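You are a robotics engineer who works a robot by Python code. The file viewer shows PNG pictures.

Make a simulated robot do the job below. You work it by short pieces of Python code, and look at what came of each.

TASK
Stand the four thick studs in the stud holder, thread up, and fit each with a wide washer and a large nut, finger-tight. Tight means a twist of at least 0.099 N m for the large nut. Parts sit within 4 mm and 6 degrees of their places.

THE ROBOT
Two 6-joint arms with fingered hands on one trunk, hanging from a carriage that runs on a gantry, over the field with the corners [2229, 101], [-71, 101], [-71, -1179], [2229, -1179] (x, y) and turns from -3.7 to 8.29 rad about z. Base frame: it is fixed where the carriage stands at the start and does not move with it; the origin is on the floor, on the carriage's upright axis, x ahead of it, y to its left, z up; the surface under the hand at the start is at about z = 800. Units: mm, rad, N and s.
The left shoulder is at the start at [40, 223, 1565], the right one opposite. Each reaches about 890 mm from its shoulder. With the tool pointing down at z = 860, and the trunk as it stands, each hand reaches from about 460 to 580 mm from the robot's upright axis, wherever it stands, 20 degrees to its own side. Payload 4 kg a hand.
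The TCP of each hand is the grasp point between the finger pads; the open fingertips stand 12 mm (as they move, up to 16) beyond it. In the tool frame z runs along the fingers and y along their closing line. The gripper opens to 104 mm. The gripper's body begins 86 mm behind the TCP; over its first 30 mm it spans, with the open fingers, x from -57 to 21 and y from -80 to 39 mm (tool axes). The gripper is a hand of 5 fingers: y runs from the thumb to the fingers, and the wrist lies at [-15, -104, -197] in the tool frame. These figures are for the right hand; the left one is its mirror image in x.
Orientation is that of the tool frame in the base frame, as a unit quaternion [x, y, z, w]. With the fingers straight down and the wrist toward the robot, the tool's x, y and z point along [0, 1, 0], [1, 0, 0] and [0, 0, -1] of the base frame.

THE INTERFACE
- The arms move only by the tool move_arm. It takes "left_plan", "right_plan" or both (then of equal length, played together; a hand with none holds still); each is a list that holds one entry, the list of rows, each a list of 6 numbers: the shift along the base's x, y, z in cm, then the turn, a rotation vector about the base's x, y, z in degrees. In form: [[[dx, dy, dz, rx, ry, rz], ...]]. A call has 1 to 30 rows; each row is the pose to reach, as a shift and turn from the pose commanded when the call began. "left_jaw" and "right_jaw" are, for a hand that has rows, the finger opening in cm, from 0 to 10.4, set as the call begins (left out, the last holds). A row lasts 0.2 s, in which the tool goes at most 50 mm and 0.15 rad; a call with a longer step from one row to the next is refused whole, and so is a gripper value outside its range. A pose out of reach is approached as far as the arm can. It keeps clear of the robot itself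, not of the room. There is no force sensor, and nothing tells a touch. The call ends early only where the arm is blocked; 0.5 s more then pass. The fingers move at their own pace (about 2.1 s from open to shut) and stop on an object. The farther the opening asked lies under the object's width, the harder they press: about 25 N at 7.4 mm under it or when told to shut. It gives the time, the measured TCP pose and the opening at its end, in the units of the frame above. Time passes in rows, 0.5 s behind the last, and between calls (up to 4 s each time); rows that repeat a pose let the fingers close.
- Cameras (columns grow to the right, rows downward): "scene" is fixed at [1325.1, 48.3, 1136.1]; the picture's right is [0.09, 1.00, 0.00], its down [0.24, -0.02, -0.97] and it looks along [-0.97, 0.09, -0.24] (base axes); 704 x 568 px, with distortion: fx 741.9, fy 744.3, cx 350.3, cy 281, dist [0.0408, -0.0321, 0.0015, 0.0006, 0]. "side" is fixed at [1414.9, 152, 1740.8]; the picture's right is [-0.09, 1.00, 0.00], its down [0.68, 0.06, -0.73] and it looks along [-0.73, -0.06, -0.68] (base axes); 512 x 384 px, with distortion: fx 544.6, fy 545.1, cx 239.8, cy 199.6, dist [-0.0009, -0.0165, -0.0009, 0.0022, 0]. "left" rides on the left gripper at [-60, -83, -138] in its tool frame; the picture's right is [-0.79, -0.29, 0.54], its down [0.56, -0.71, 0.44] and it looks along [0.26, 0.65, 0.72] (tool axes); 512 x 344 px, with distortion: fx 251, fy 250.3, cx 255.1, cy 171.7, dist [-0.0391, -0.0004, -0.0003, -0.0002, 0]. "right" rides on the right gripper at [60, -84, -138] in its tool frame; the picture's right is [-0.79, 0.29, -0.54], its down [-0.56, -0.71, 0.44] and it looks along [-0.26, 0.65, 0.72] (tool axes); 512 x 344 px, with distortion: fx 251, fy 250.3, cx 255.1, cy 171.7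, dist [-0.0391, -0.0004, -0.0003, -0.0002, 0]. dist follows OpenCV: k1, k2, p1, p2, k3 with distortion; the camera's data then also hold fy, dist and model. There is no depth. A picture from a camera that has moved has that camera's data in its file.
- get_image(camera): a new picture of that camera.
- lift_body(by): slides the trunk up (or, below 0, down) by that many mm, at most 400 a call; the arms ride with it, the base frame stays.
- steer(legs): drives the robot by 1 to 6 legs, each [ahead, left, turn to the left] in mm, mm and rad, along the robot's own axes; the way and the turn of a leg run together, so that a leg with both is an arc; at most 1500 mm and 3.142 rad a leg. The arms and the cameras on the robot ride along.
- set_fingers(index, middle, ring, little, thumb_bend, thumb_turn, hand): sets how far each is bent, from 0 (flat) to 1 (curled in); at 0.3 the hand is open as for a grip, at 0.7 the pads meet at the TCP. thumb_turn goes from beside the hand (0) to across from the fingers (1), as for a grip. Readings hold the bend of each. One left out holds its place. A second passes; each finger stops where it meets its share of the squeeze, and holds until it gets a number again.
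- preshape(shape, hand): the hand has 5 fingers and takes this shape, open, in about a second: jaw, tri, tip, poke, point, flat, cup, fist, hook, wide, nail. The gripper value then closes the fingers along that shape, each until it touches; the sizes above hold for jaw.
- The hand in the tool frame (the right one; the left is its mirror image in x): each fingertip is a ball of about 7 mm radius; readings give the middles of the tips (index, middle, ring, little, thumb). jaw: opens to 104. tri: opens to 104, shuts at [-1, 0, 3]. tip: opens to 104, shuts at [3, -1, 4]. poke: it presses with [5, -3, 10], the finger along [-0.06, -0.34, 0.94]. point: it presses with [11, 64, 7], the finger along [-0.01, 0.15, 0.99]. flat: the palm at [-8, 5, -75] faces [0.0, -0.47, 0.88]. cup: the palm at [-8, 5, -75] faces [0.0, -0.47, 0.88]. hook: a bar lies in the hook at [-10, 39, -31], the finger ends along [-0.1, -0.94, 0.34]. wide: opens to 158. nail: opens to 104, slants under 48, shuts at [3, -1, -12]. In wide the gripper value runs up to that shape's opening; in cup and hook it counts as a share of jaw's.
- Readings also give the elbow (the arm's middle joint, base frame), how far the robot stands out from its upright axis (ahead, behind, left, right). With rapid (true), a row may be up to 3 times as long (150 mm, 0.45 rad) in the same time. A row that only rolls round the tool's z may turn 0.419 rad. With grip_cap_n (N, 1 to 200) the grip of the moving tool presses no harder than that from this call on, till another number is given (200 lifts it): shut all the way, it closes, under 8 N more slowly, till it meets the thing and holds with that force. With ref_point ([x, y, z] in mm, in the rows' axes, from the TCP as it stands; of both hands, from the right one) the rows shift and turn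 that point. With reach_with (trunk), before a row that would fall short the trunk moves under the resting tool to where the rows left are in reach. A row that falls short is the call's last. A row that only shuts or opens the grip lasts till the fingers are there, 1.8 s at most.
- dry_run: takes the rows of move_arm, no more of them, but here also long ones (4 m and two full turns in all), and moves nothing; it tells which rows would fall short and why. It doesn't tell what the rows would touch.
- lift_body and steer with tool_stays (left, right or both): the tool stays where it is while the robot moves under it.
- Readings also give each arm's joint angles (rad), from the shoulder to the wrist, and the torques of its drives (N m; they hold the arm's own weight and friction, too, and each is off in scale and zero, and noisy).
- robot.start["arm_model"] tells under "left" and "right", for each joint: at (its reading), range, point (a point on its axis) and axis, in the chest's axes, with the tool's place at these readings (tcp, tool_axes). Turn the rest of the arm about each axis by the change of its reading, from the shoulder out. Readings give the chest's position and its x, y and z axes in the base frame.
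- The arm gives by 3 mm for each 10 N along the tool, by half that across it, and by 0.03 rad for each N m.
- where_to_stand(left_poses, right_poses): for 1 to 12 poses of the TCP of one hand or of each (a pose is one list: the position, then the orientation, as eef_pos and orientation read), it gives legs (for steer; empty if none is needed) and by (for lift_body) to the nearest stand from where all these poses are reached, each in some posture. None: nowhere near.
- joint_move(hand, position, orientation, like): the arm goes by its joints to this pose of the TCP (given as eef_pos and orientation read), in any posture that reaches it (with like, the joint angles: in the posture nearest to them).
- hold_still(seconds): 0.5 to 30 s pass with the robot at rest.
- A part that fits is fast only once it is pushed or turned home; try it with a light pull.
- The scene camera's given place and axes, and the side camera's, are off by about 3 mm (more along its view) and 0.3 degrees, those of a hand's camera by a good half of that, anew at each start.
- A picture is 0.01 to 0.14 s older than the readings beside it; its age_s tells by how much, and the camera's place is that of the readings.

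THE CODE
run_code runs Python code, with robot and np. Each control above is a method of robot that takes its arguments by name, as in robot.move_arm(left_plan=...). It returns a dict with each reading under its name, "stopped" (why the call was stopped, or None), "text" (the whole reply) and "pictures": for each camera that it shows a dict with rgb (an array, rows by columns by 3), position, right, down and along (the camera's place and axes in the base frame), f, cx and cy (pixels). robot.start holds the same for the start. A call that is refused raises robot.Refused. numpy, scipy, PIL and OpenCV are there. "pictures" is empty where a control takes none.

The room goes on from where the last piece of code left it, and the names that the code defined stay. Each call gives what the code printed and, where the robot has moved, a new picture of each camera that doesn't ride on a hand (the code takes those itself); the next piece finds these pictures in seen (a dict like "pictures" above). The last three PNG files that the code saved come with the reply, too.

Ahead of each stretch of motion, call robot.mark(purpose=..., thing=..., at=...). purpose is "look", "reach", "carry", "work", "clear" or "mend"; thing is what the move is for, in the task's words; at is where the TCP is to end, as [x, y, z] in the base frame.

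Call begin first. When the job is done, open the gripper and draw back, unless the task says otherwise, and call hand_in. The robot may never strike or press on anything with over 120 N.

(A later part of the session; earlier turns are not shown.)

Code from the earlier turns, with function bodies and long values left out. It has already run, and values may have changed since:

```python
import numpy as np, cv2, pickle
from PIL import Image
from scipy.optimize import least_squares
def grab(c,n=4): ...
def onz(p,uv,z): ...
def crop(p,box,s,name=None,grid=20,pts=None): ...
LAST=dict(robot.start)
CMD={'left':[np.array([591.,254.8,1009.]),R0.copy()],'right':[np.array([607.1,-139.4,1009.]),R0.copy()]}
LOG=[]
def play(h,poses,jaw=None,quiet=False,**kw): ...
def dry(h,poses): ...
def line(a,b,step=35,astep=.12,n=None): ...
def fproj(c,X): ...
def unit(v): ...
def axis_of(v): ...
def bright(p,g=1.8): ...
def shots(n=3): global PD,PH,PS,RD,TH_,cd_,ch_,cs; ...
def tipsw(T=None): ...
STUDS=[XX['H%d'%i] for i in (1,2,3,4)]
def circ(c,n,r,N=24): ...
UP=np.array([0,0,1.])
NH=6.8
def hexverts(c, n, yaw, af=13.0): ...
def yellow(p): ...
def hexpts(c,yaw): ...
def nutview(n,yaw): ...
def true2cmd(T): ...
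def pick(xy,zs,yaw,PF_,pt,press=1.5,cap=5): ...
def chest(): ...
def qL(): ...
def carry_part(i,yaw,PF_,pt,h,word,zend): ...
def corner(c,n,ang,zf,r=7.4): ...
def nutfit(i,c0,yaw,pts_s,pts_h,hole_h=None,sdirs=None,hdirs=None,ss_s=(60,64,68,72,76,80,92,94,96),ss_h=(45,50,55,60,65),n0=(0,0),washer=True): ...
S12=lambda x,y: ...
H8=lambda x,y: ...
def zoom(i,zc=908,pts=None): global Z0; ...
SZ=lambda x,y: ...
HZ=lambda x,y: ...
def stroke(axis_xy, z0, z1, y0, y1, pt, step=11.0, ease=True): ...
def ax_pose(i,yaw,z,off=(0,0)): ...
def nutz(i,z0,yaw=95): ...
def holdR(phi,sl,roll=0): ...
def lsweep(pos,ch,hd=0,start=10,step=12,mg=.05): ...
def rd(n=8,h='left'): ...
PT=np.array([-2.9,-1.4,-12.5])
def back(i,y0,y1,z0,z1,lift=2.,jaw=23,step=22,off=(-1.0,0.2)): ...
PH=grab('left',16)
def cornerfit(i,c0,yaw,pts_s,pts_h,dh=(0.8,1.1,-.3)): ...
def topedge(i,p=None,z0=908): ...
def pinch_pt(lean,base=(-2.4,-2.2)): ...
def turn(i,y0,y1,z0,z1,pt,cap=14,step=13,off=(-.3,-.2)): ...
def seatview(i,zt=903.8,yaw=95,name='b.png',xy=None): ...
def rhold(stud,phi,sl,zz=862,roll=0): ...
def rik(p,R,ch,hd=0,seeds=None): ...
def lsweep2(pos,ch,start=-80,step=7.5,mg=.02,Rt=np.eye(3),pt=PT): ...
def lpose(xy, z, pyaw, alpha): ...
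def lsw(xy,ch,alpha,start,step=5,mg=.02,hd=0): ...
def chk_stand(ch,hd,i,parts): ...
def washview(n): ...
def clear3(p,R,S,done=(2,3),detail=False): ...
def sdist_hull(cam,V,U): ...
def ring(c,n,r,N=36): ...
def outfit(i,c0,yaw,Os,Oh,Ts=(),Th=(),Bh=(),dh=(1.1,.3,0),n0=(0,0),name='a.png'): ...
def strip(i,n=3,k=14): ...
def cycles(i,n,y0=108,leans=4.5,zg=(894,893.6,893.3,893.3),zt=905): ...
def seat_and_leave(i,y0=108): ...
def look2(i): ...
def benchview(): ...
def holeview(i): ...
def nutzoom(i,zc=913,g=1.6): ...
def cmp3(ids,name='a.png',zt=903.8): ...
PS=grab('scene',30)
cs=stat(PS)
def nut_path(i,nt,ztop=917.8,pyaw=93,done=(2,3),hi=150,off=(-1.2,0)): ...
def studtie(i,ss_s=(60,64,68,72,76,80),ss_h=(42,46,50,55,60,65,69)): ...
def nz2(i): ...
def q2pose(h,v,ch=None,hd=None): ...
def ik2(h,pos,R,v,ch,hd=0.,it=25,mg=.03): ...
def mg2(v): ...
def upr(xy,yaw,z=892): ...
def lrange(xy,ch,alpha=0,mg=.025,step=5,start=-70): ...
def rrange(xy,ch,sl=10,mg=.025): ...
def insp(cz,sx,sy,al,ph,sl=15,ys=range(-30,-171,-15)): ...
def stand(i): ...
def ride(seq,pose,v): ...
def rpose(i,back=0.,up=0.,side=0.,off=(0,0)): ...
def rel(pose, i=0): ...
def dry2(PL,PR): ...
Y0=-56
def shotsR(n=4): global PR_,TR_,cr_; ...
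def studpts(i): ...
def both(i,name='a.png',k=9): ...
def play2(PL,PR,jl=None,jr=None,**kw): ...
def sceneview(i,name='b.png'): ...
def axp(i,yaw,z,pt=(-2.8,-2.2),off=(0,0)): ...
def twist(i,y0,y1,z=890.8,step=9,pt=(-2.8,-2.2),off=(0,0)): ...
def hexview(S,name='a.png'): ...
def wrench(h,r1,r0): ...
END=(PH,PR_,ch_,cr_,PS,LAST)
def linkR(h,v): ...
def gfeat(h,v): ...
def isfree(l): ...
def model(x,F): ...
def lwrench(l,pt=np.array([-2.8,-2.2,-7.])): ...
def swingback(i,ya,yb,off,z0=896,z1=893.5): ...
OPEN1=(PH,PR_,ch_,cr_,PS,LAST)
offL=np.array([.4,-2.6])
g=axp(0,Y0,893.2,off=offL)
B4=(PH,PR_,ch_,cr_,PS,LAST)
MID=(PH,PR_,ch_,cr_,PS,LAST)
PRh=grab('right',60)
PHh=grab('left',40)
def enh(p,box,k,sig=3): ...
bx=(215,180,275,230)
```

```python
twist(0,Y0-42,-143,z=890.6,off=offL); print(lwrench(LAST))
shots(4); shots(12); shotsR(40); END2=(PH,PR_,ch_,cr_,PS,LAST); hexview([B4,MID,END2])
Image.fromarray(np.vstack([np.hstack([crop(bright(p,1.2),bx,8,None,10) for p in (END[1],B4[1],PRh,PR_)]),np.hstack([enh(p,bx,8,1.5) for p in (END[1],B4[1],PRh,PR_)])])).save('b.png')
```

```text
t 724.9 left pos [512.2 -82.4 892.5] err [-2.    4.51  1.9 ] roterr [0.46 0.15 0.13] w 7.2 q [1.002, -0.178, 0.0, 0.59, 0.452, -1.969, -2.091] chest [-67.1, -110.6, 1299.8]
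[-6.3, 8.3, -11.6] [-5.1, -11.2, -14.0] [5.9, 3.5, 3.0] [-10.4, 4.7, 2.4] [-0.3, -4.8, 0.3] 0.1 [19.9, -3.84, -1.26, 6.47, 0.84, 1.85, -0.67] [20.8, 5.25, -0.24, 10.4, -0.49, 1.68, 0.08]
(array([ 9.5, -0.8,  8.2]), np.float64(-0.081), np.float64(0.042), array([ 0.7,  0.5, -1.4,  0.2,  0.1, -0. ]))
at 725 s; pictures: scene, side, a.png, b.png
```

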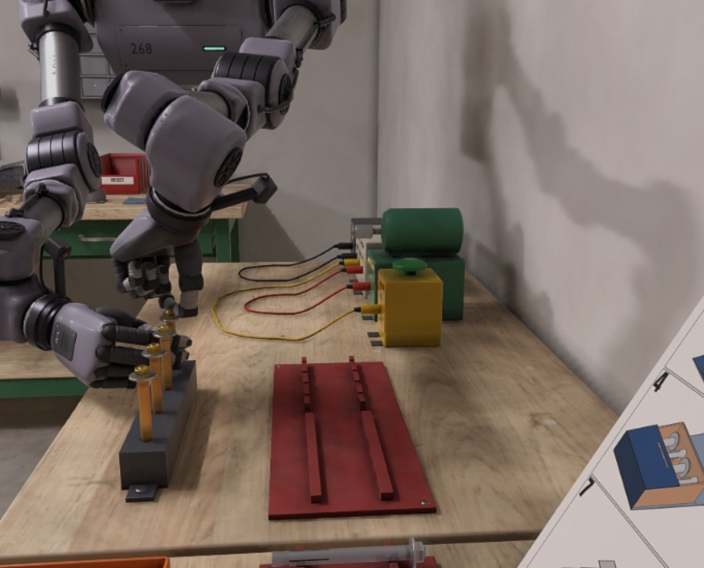

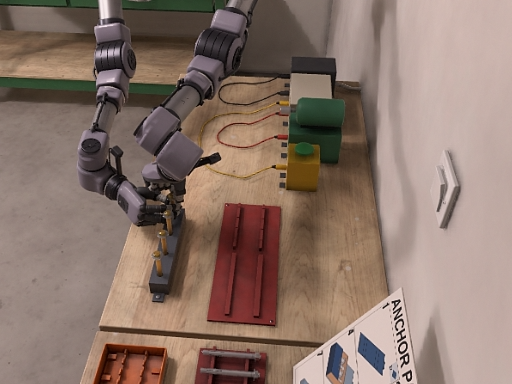

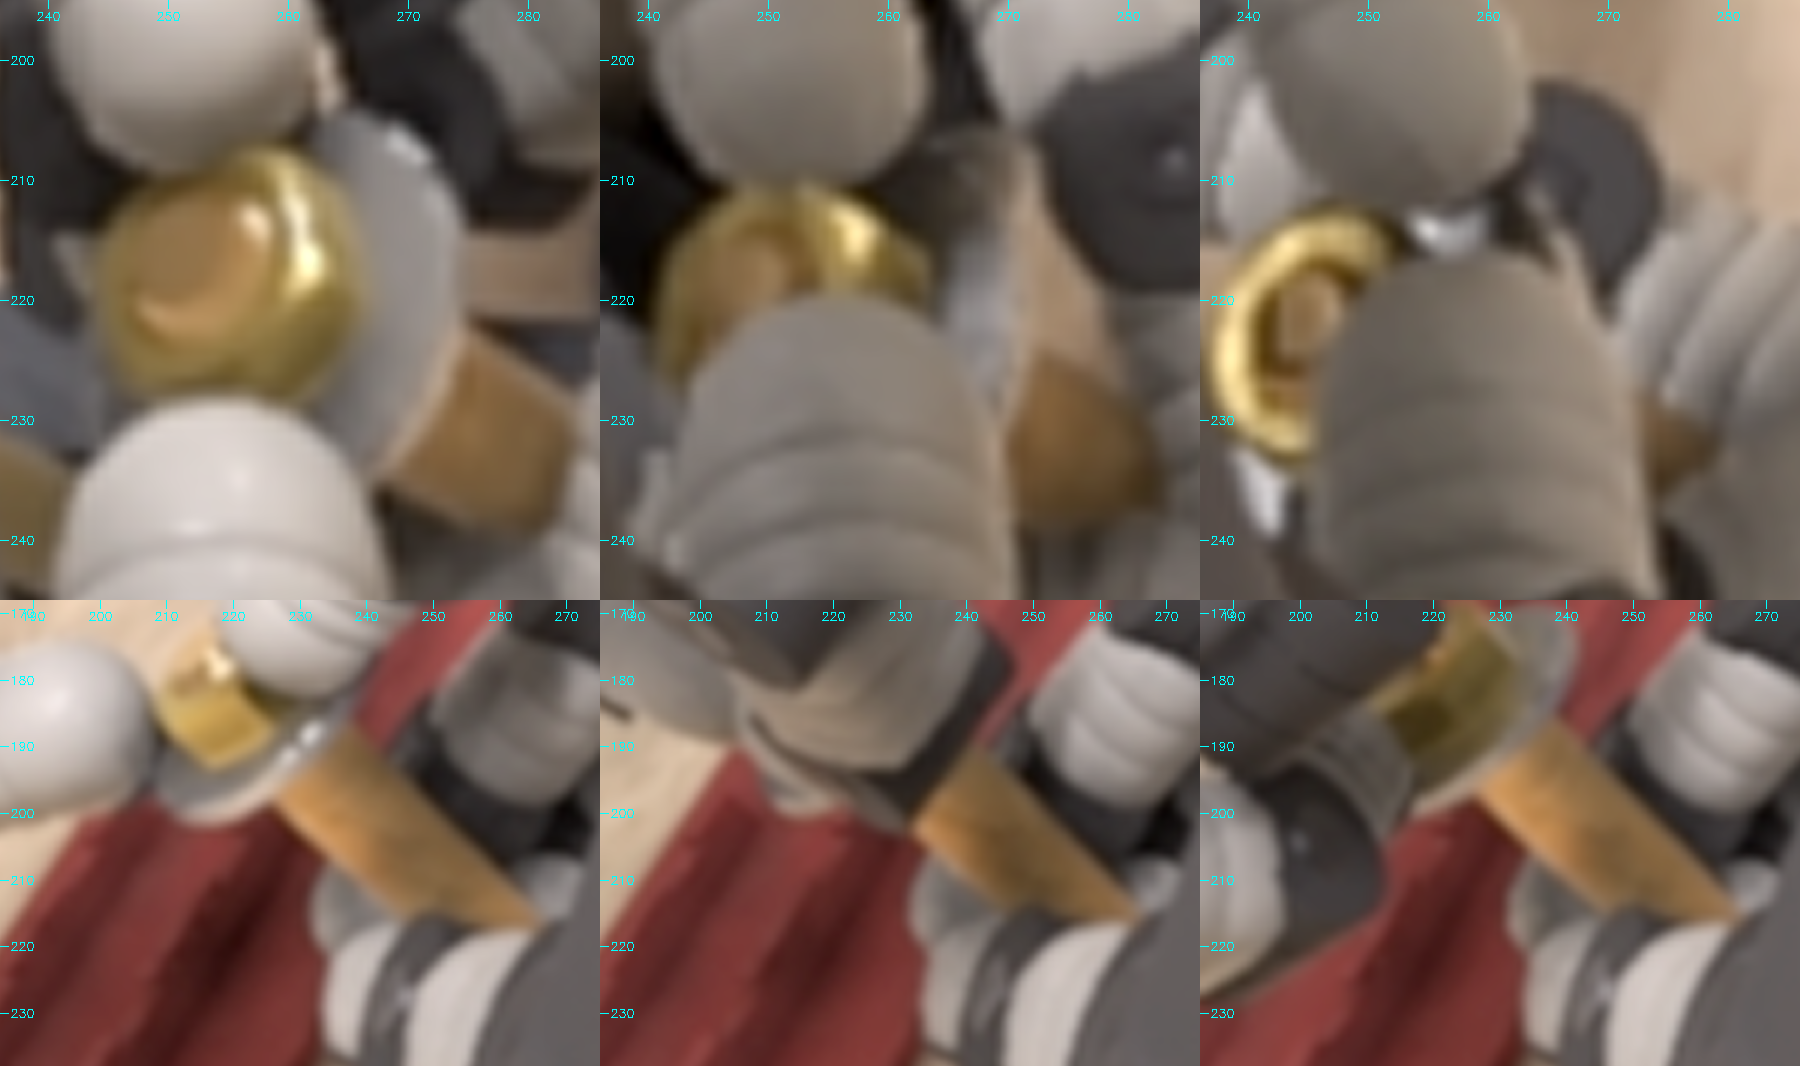

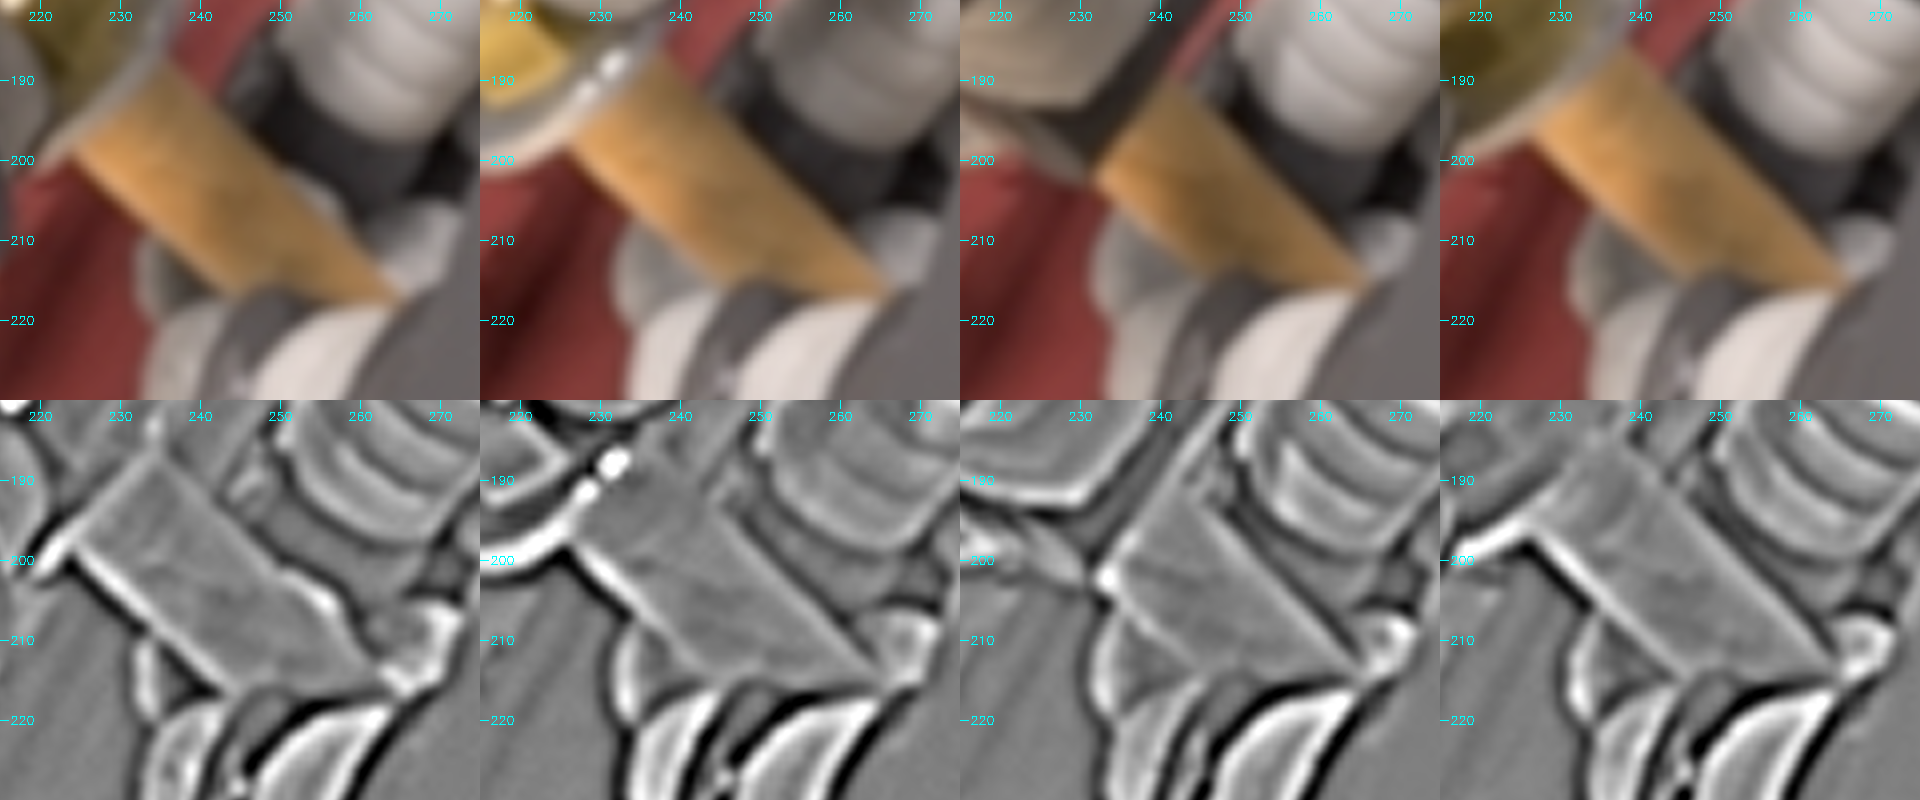

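```python
swingback(0,-143,Y0,offL,z0=897,z1=896.0)
shots(4); shots(30); shotsR(40); OPEN2=(PH,PR_,ch_,cr_,PS,LAST); print(TH_[0]-CMD['left'][0])
def hexbig(S,name='a.png'):
    Image.fromarray(np.vstack([np.hstack([crop(bright(s[0],1.15),(240,196,280,236),15,None,5) for s in S]),np.hstack([crop(bright(s[1],1.05),(203,165,243,205),15,None,5) for s in S])])).save(name)
hexbig([OPEN1,OPEN2])
```

```text
t 728.5 left pos [517.6 -87.5 896. ] err [-0.22 -3.9   0.  ] roterr [ 0.22  0.07 -0.17] w 22.6 q [0.456, -0.237, 0.0, 1.557, 0.229, -1.552, -0.738] chest [-66.1, -111.4, 1300.0]
[ 0.55 -3.67 -0.44]
at 728 s; pictures: scene, side, a.png
```

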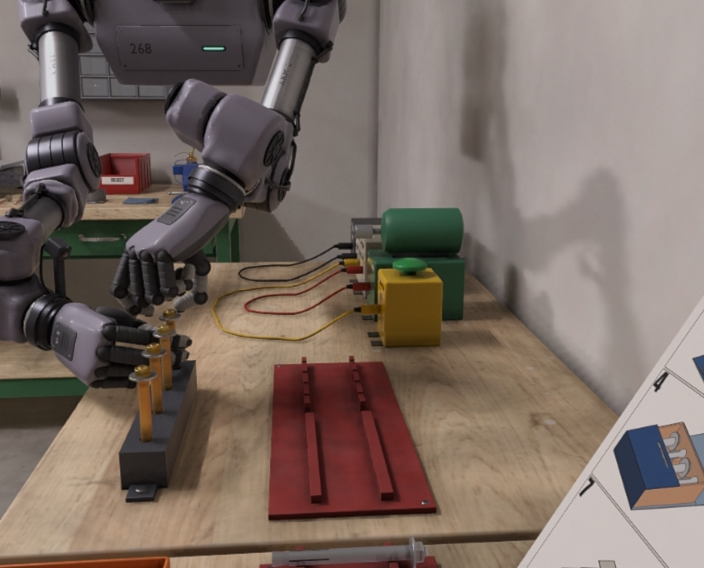

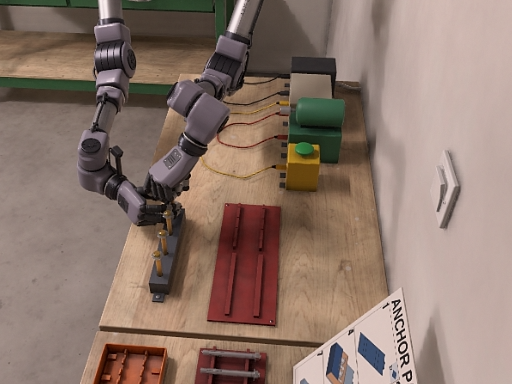

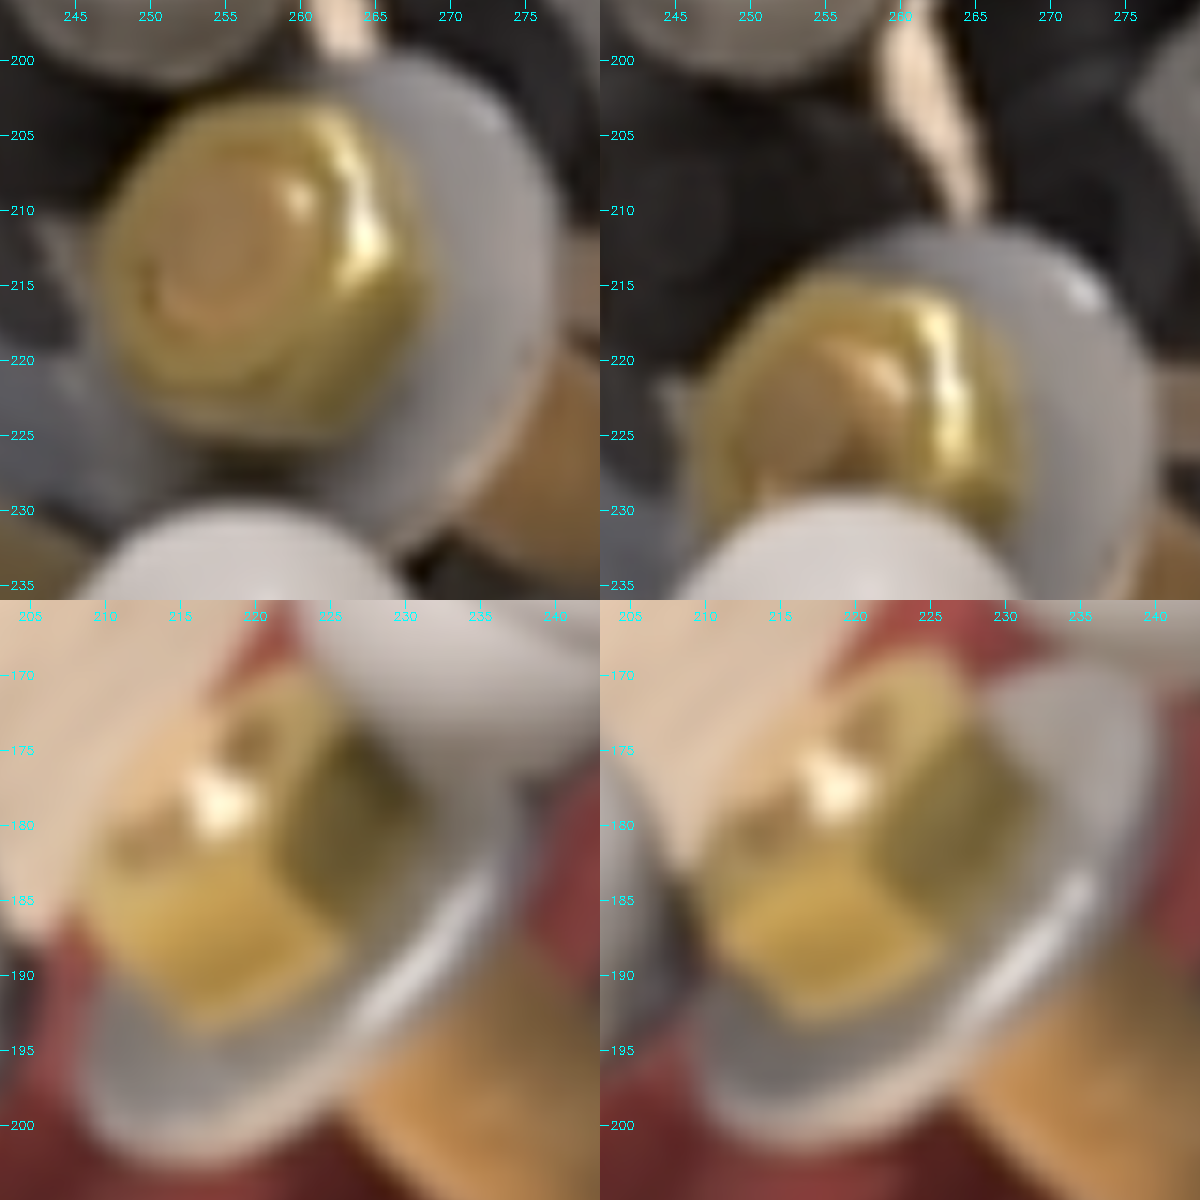

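```python
PRh=grab('right',80); print(NH)
Image.fromarray(crop(bright(PRh,1.05),(204,163,246,206),26,None,2)).save('a.png')
```

```text
6.8
at 728 s; pictures: a.png
```

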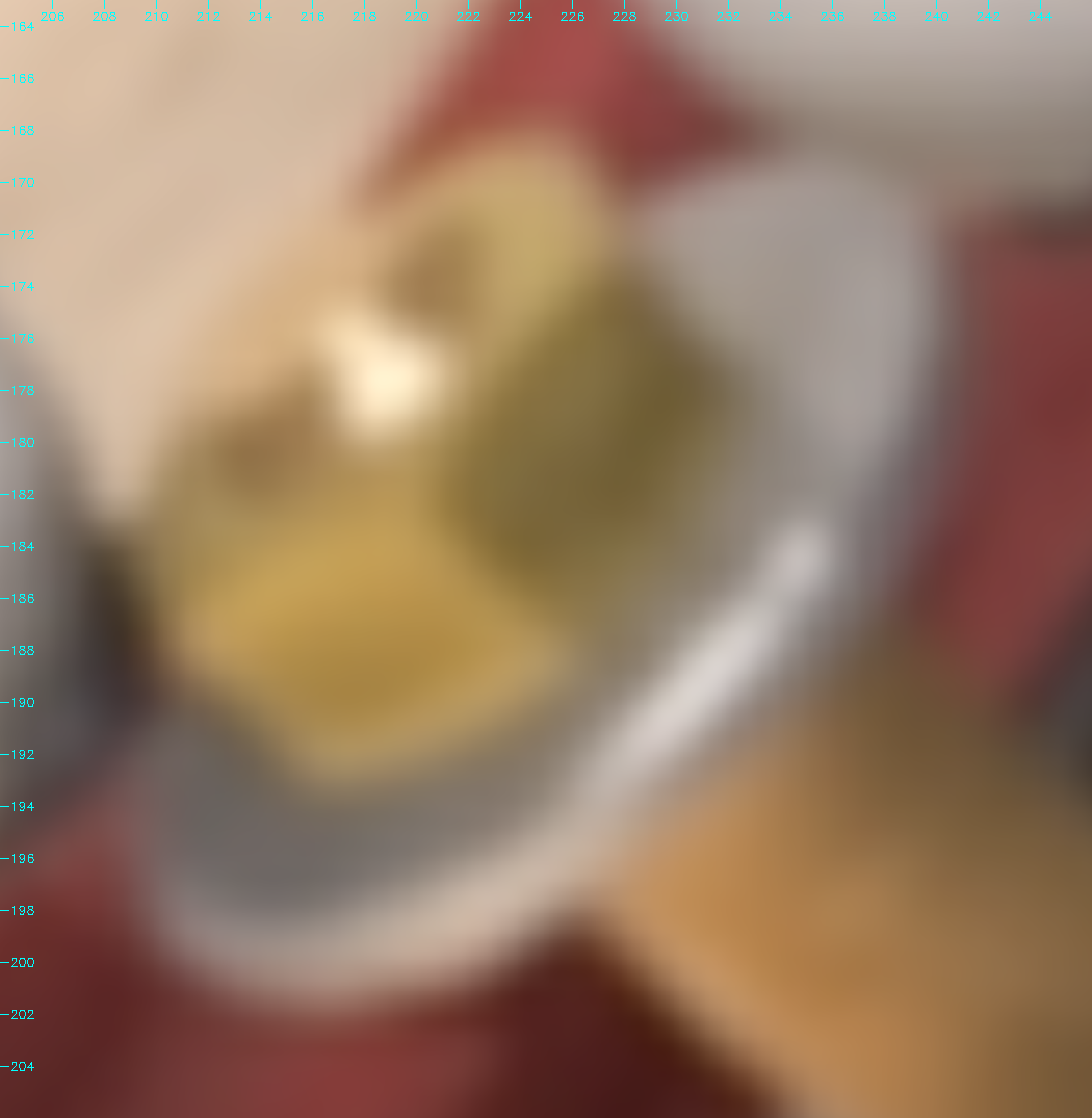

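```python
Wp=np.array([(229.4,170.9),(232.5,169.5),(235.9,168.8),(238.6,169.9),(240.3,172.2),(240.9,175.7),(240.8,180.3),(239.4,184.9),(236.7,188.8),(232.5,192.6),(227.8,196.8),(223.2,199.9),(218.6,201.7),(214.4,201.7),(210.5,199.9),(208.8,196.5),(209.2,192.6)])
Np=np.array([(221.3,169.5),(224.4,168.2),(226.3,168.8),(227.8,171.8),(230.5,174.9),(232.8,177.4),(232.3,180.3),(225.9,189.0),(222.5,191.7),(218.6,193.2),(216.3,193.6),(213.6,191.1),(210.9,188.4),(209.6,184.5),(210.3,181.1)])
nS=unit(np.array([.003,-.033,1.]))
def wverts(c,n,th,r=12.): return np.vstack([ring(c,n,r-.3,48),ring(c-n*.3,n,r,48),ring(c-n*(th-.3),n,r,48),ring(c-n*th,n,r-.3,48)])
def f(v):
    cw=v[:3]; cn=cw+np.r_[v[3:5],0]+nS*(6.8+v[5]); nw=axis_of(v[8:10]) 
    return np.r_[sdist_hull(cr_,wverts(cw,nw,v[7]),Wp)/.3,sdist_hull(cr_,hexverts(cn,nS,v[6]*100,v[10]),Np)/.3,(cw[:2]-[514.3,-83.3])/1.5,(cw[2]-897.2)/1,v[3:5]/.4,(v[7]-2.2)/.3,(v[8:10]-nS[:2])/.02,(v[10]-12.8)/.3]
for y0 in (0,20,40):
    s=least_squares(f,np.r_[514.3,-83.3,897.2,0,0,0,y0/100,2.2,nS[:2],12.8]); v=s.x; C=np.linalg.inv(s.jac.T@s.jac); print(round(s.cost,1),v,'gap',round(v[5],2),'+-',round(np.sqrt(C[5,5]),2))
cw=v[:3]; cn=cw+np.r_[v[3:5],0]+nS*(6.8+v[5])
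pts=np.vstack([ring(cw,nS,11.8,36),[corner(cn,nS,v[6]*100+30+60*k,z,7.3) for k in range(6) for z in (.7,3.4,6.1)],ring(cn-nS*6.8,nS,6.1,24),ring(cw+nS*8.8,nS,3.1,12)])
Image.fromarray(crop(bright(PRh,1.05),(204,163,246,206),26,None,2,pts=fproj(cr_,pts))).save('a.png')
```

```text
23.9 [514.62 -83.99 899.29   0.09  -0.09  -0.67   0.24   2.29   0.    -0.05  13.25] gap -0.67 +- 0.21
23.9 [514.62 -83.99 899.29   0.09  -0.09  -0.67   0.24   2.29   0.    -0.05  13.25] gap -0.67 +- 0.21
23.9 [514.62 -83.99 899.29   0.09  -0.09  -0.67   0.24   2.29   0.    -0.05  13.25] gap -0.67 +- 0.21
at 728 s; pictures: a.png
```

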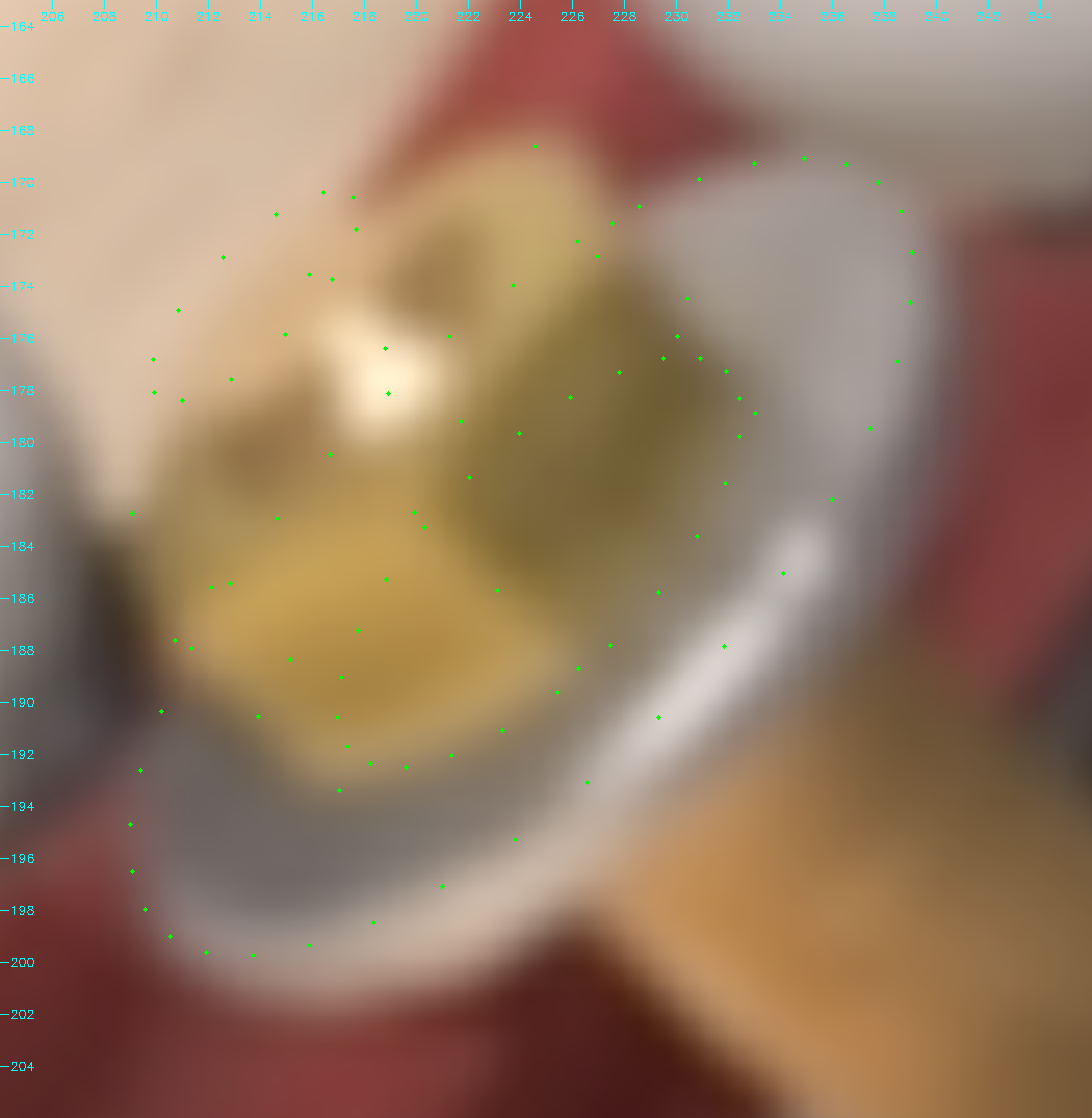

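```python
CMD['left'][0]=TH_[0].copy()
uN=(253.2,225.3); cN=onz(ch_,uN,906); print('tip by left cam',cN, 'scene',fproj(cs,cN)[0])
xyN=cN[:2]
g=lpose(xyN,907.3,-96,0); P=line(CMD['left'],g,n=3)
print(dry('left',P+[lpose(xyN,907.3,y,0) for y in range(-104,-169,-8)]).split('\n')[0])
play('left',P); shots(4); shots(20); shotsR(30); O3=(PH,PR_,ch_,cr_,PS,LAST); print(TH_[0]-CMD['left'][0],lwrench(LAST),LAST['left_fingertips'])
hexbig([OPEN2,O3]); zoomS=lambda i,n='b.png':Image.fromarray(crop(bright(PS,1.3),tuple((np.round(fproj(cs,np.r_[STUDS[i][:2],902])[0]).astype(int)+[[-35,-22],[35,22]]).ravel()),20,None,5,pts=fproj(cs,np.vstack([circ(np.r_[xyN,897.2],UP,12,16),circ(np.r_[xyN,906],UP,3.1,8),tipsw()])))).save(n); zoomS(0)
```

```text
tip by left cam [515.3  -82.89 906.  ] scene [169.87 309.25]
left hand would fall short: row 12 (row 12: the arm is stretched; short by 1.0 mm and 0.14 rad; no clear posture reaches the last pose from here; it does with the tool turned by [-0.07, -0.244, 0.0] rad about the base axes; with reach_with the robot looks for a place from which the rows are in reach)
t 729.6 left pos [519.1 -85.7 894.5] err [ 0.12 -0.19  0.3 ] roterr [ 0.06  0.03 -0.06] w 22.6 q [0.553, -0.129, 0.0, 1.426, 0.539, -1.679, -1.033] chest [-66.1, -111.4, 1300.0]
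[ 0.18 -0.15  0.19] (array([0.1, 0.6, 1.4]), np.float64(0.049), np.float64(0.042), array([ 1. ,  0. , -1.3, -0. , -0.1,  0.1])) [[-6.9, 16.4, -11.4], [9.4, -3.3, -48.0], [26.4, -8.1, -55.2], [41.6, -9.5, -62.0], [-0.5, -18.4, -12.7]]
at 730 s; pictures: scene, side, a.png, b.png
```

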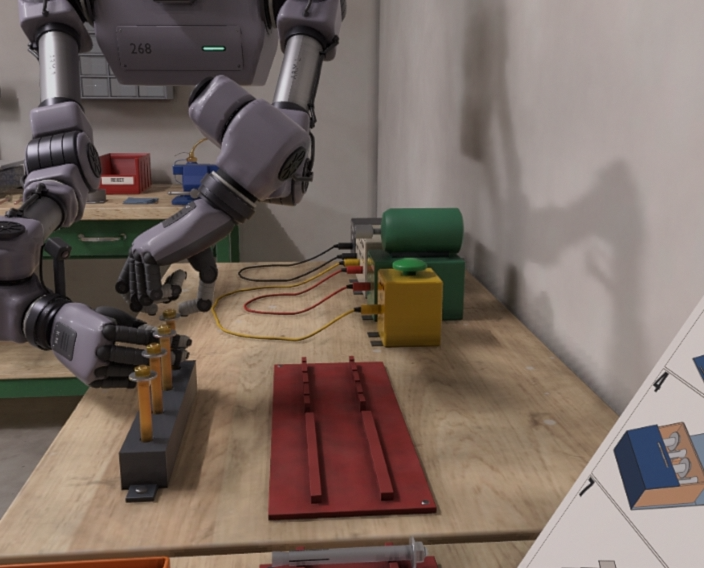

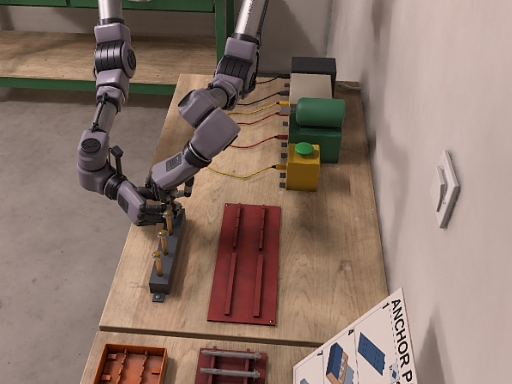

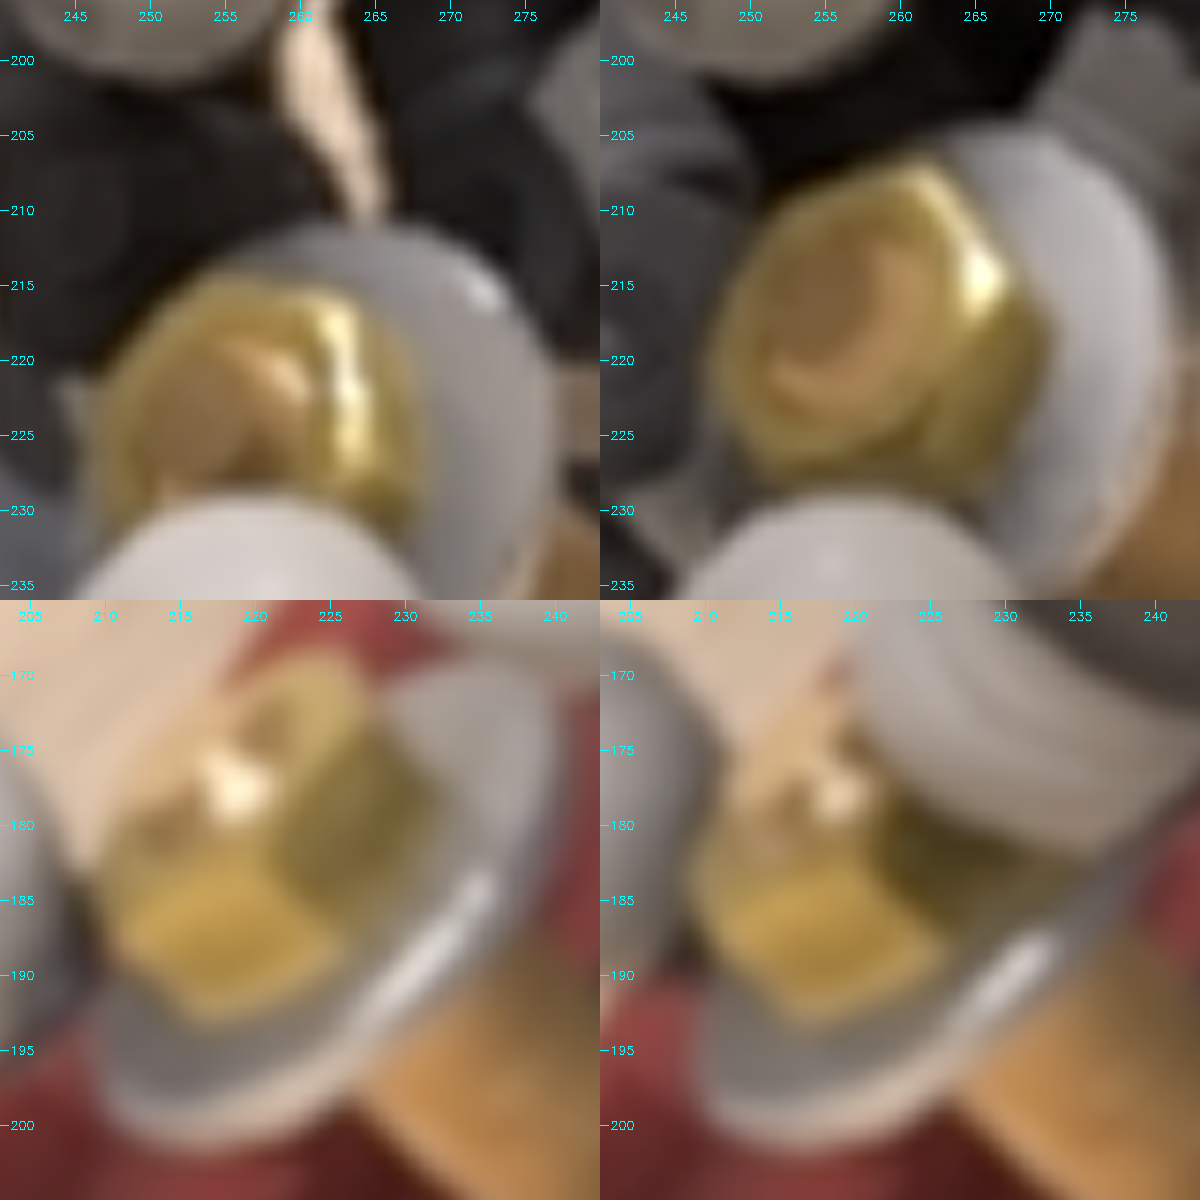

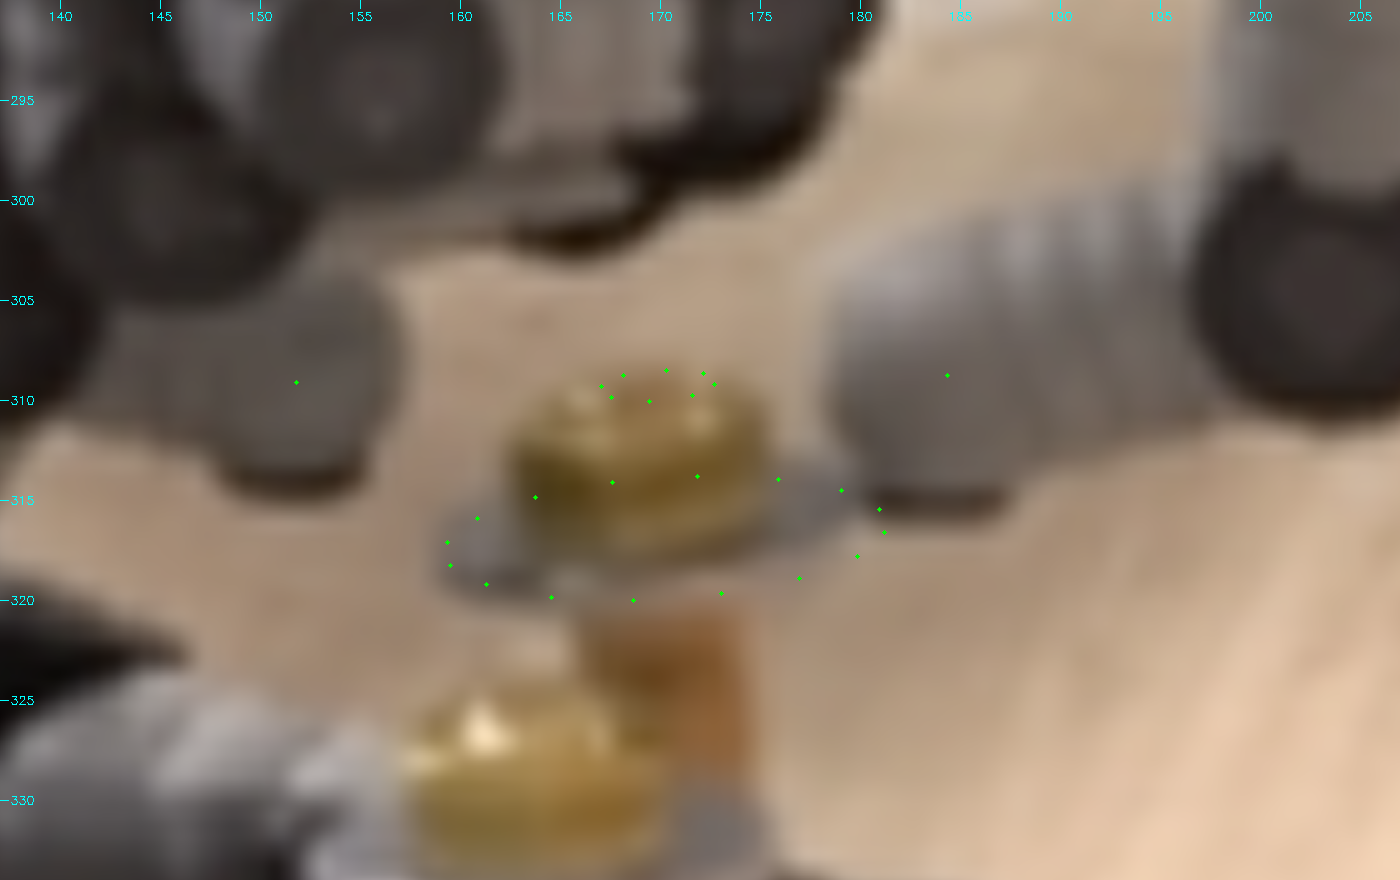

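```python
xyN=np.array([515.1,-83.5]); ZP=908.6
g=lpose(xyN,ZP,-96,0)
play('left',[g]*4,jaw=0); print(lwrench(LAST),LAST['left_fingertips'][0],LAST['left_fingertips'][4])
def snap(n=20):
    shots(3); shots(n); shotsR(n); return (PH,PR_,ch_,cr_,PS,LAST)
S0=snap(); zoomS(0); hexbig([O3,S0])
```

```text
t 730.8 left pos [518.4 -87.1 896.5] err [-0.38 -0.98  1.  ] roterr [ 0.07 -0.08  0.07] w 7.0 q [0.553, -0.131, 0.0, 1.431, 0.538, -1.682, -1.028] chest [-66.1, -111.6, 1300.0]
(array([-0.4, -0.7,  1.9]), np.float64(0.028), np.float64(0.042), array([ 0.7, -2.1, -0.6, -0.8, -0.2, -0. ])) [-7.2, 7.7, -10.7] [-0.8, -14.9, -12.5]
at 731 s; pictures: scene, side, b.png, a.png
```

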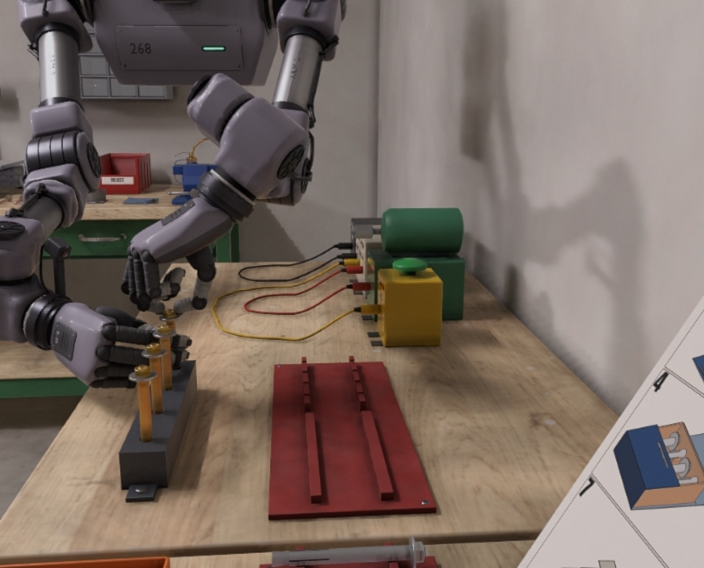

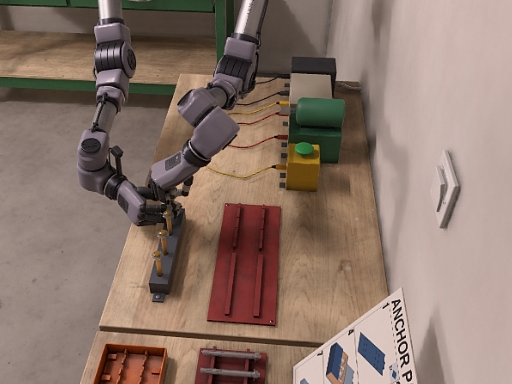

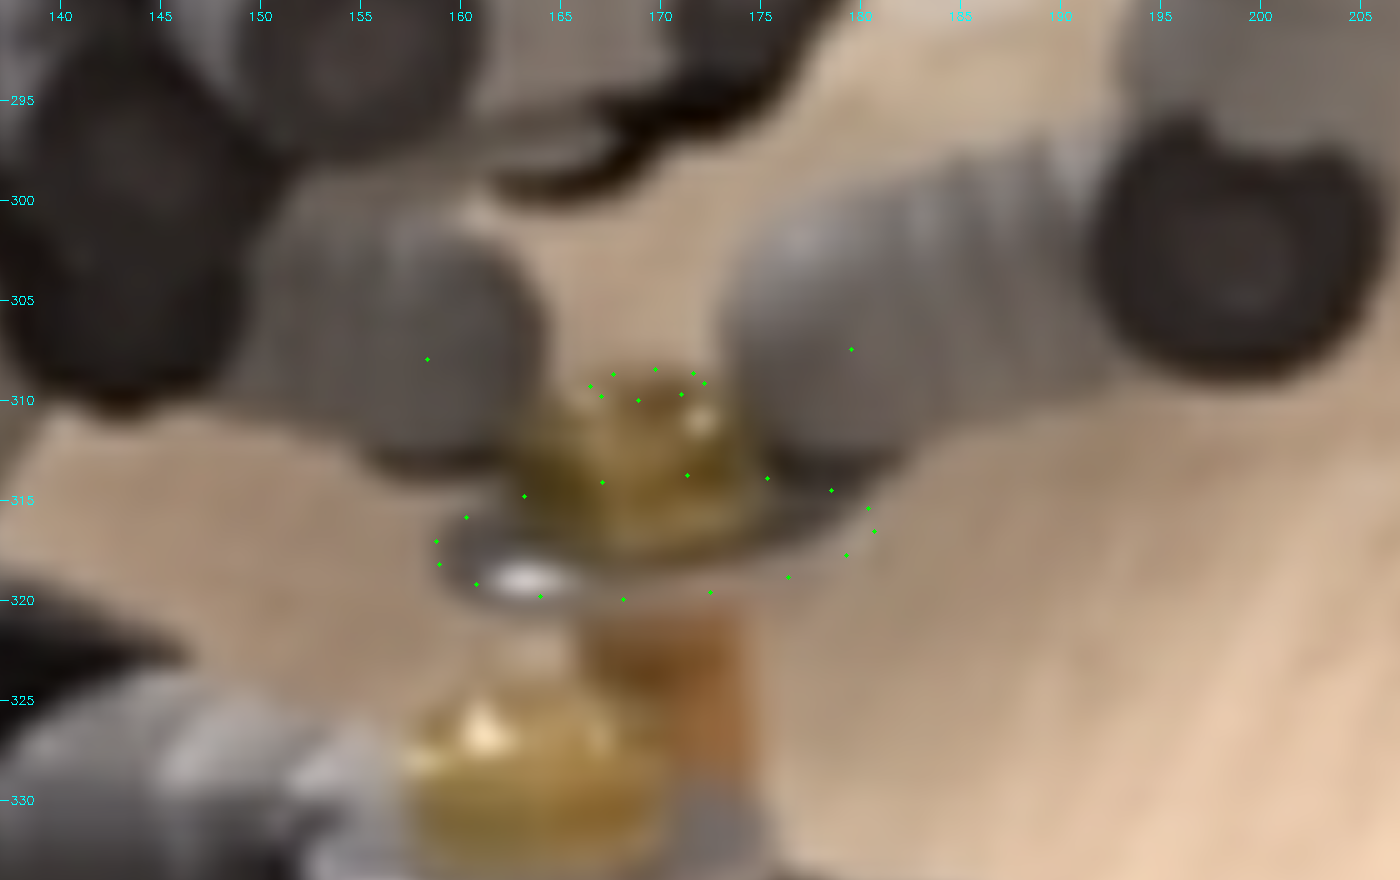

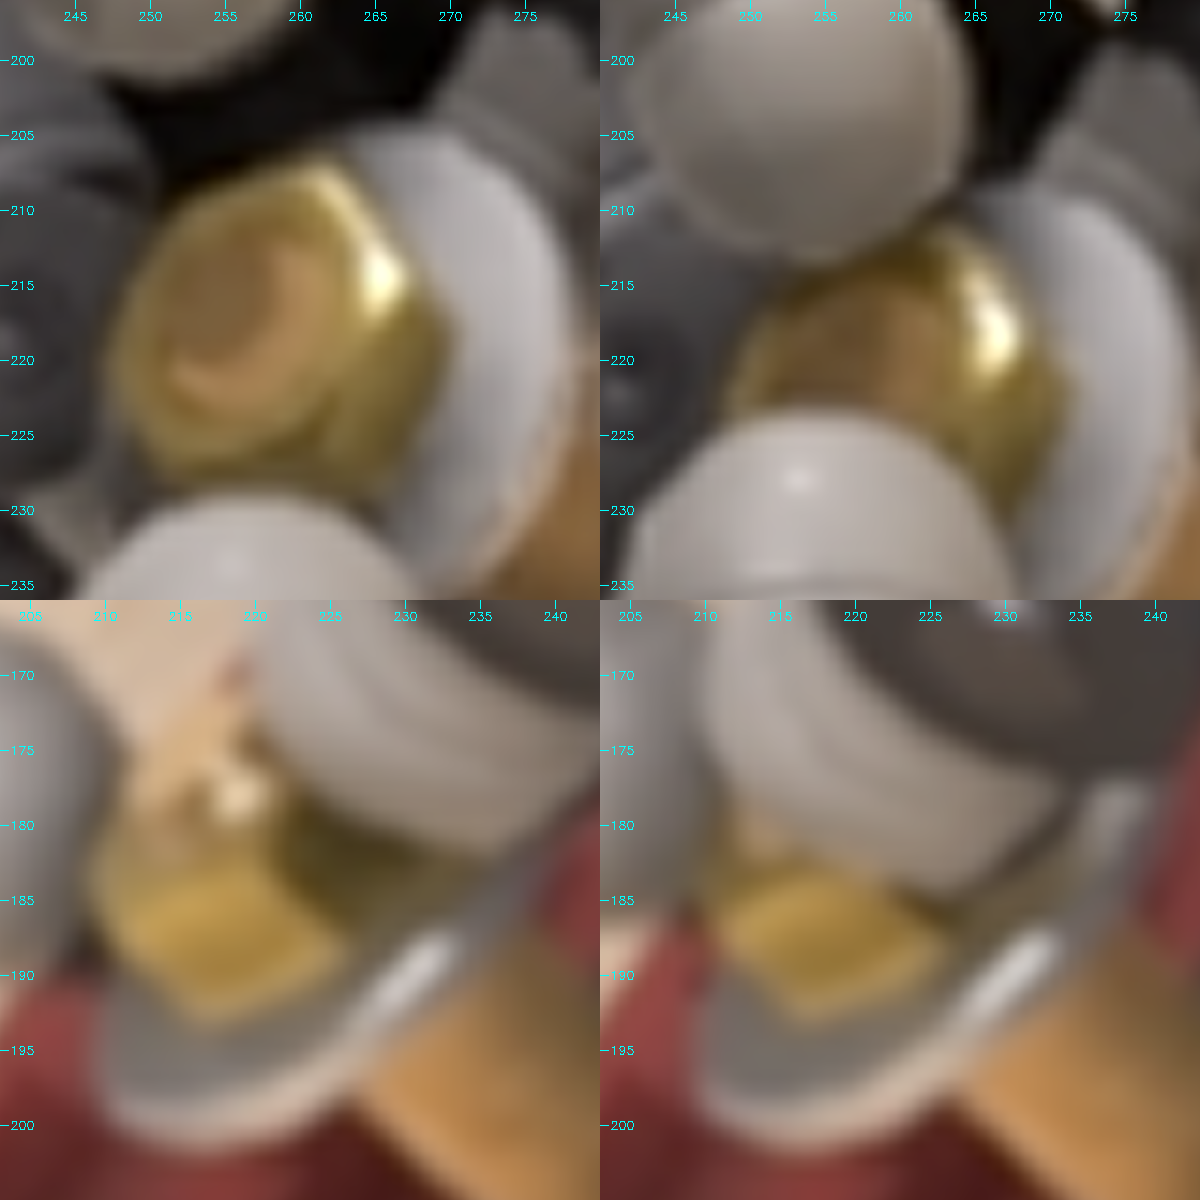

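```python
def tw(y0,y1,z=None,step=8.4):
    n=int(np.ceil(abs(y1-y0)/step)); play('left',[lpose(xyN,ZP-1 if z is None else z,y0+(y1-y0)*k/n,0) for k in range(1,n+1)])
    print(lwrench(LAST),LAST['left_fingertips'][0],LAST['left_fingertips'][4])
tw(-96,-121)
S1=snap(); hexbig([S0,S1]); zoomS(0)
```

```text
t 731.9 left pos [516.9 -88.2 897.1] err [-0.43 -0.77  2.6 ] roterr [-0.04  0.06  0.14] w 6.7 q [0.712, -0.11, 0.0, 1.168, 0.648, -1.85, -1.395] chest [-65.7, -111.2, 1300.0]
(array([-1.3,  1.3,  3.8]), np.float64(-0.139), np.float64(0.042), array([ 0.1, -0.5,  0. , -0.2, -0. , -0. ])) [-6.7, 7.8, -12.4] [-1.3, -13.6, -13.4]
at 732 s; pictures: scene, side, a.png, b.png
```

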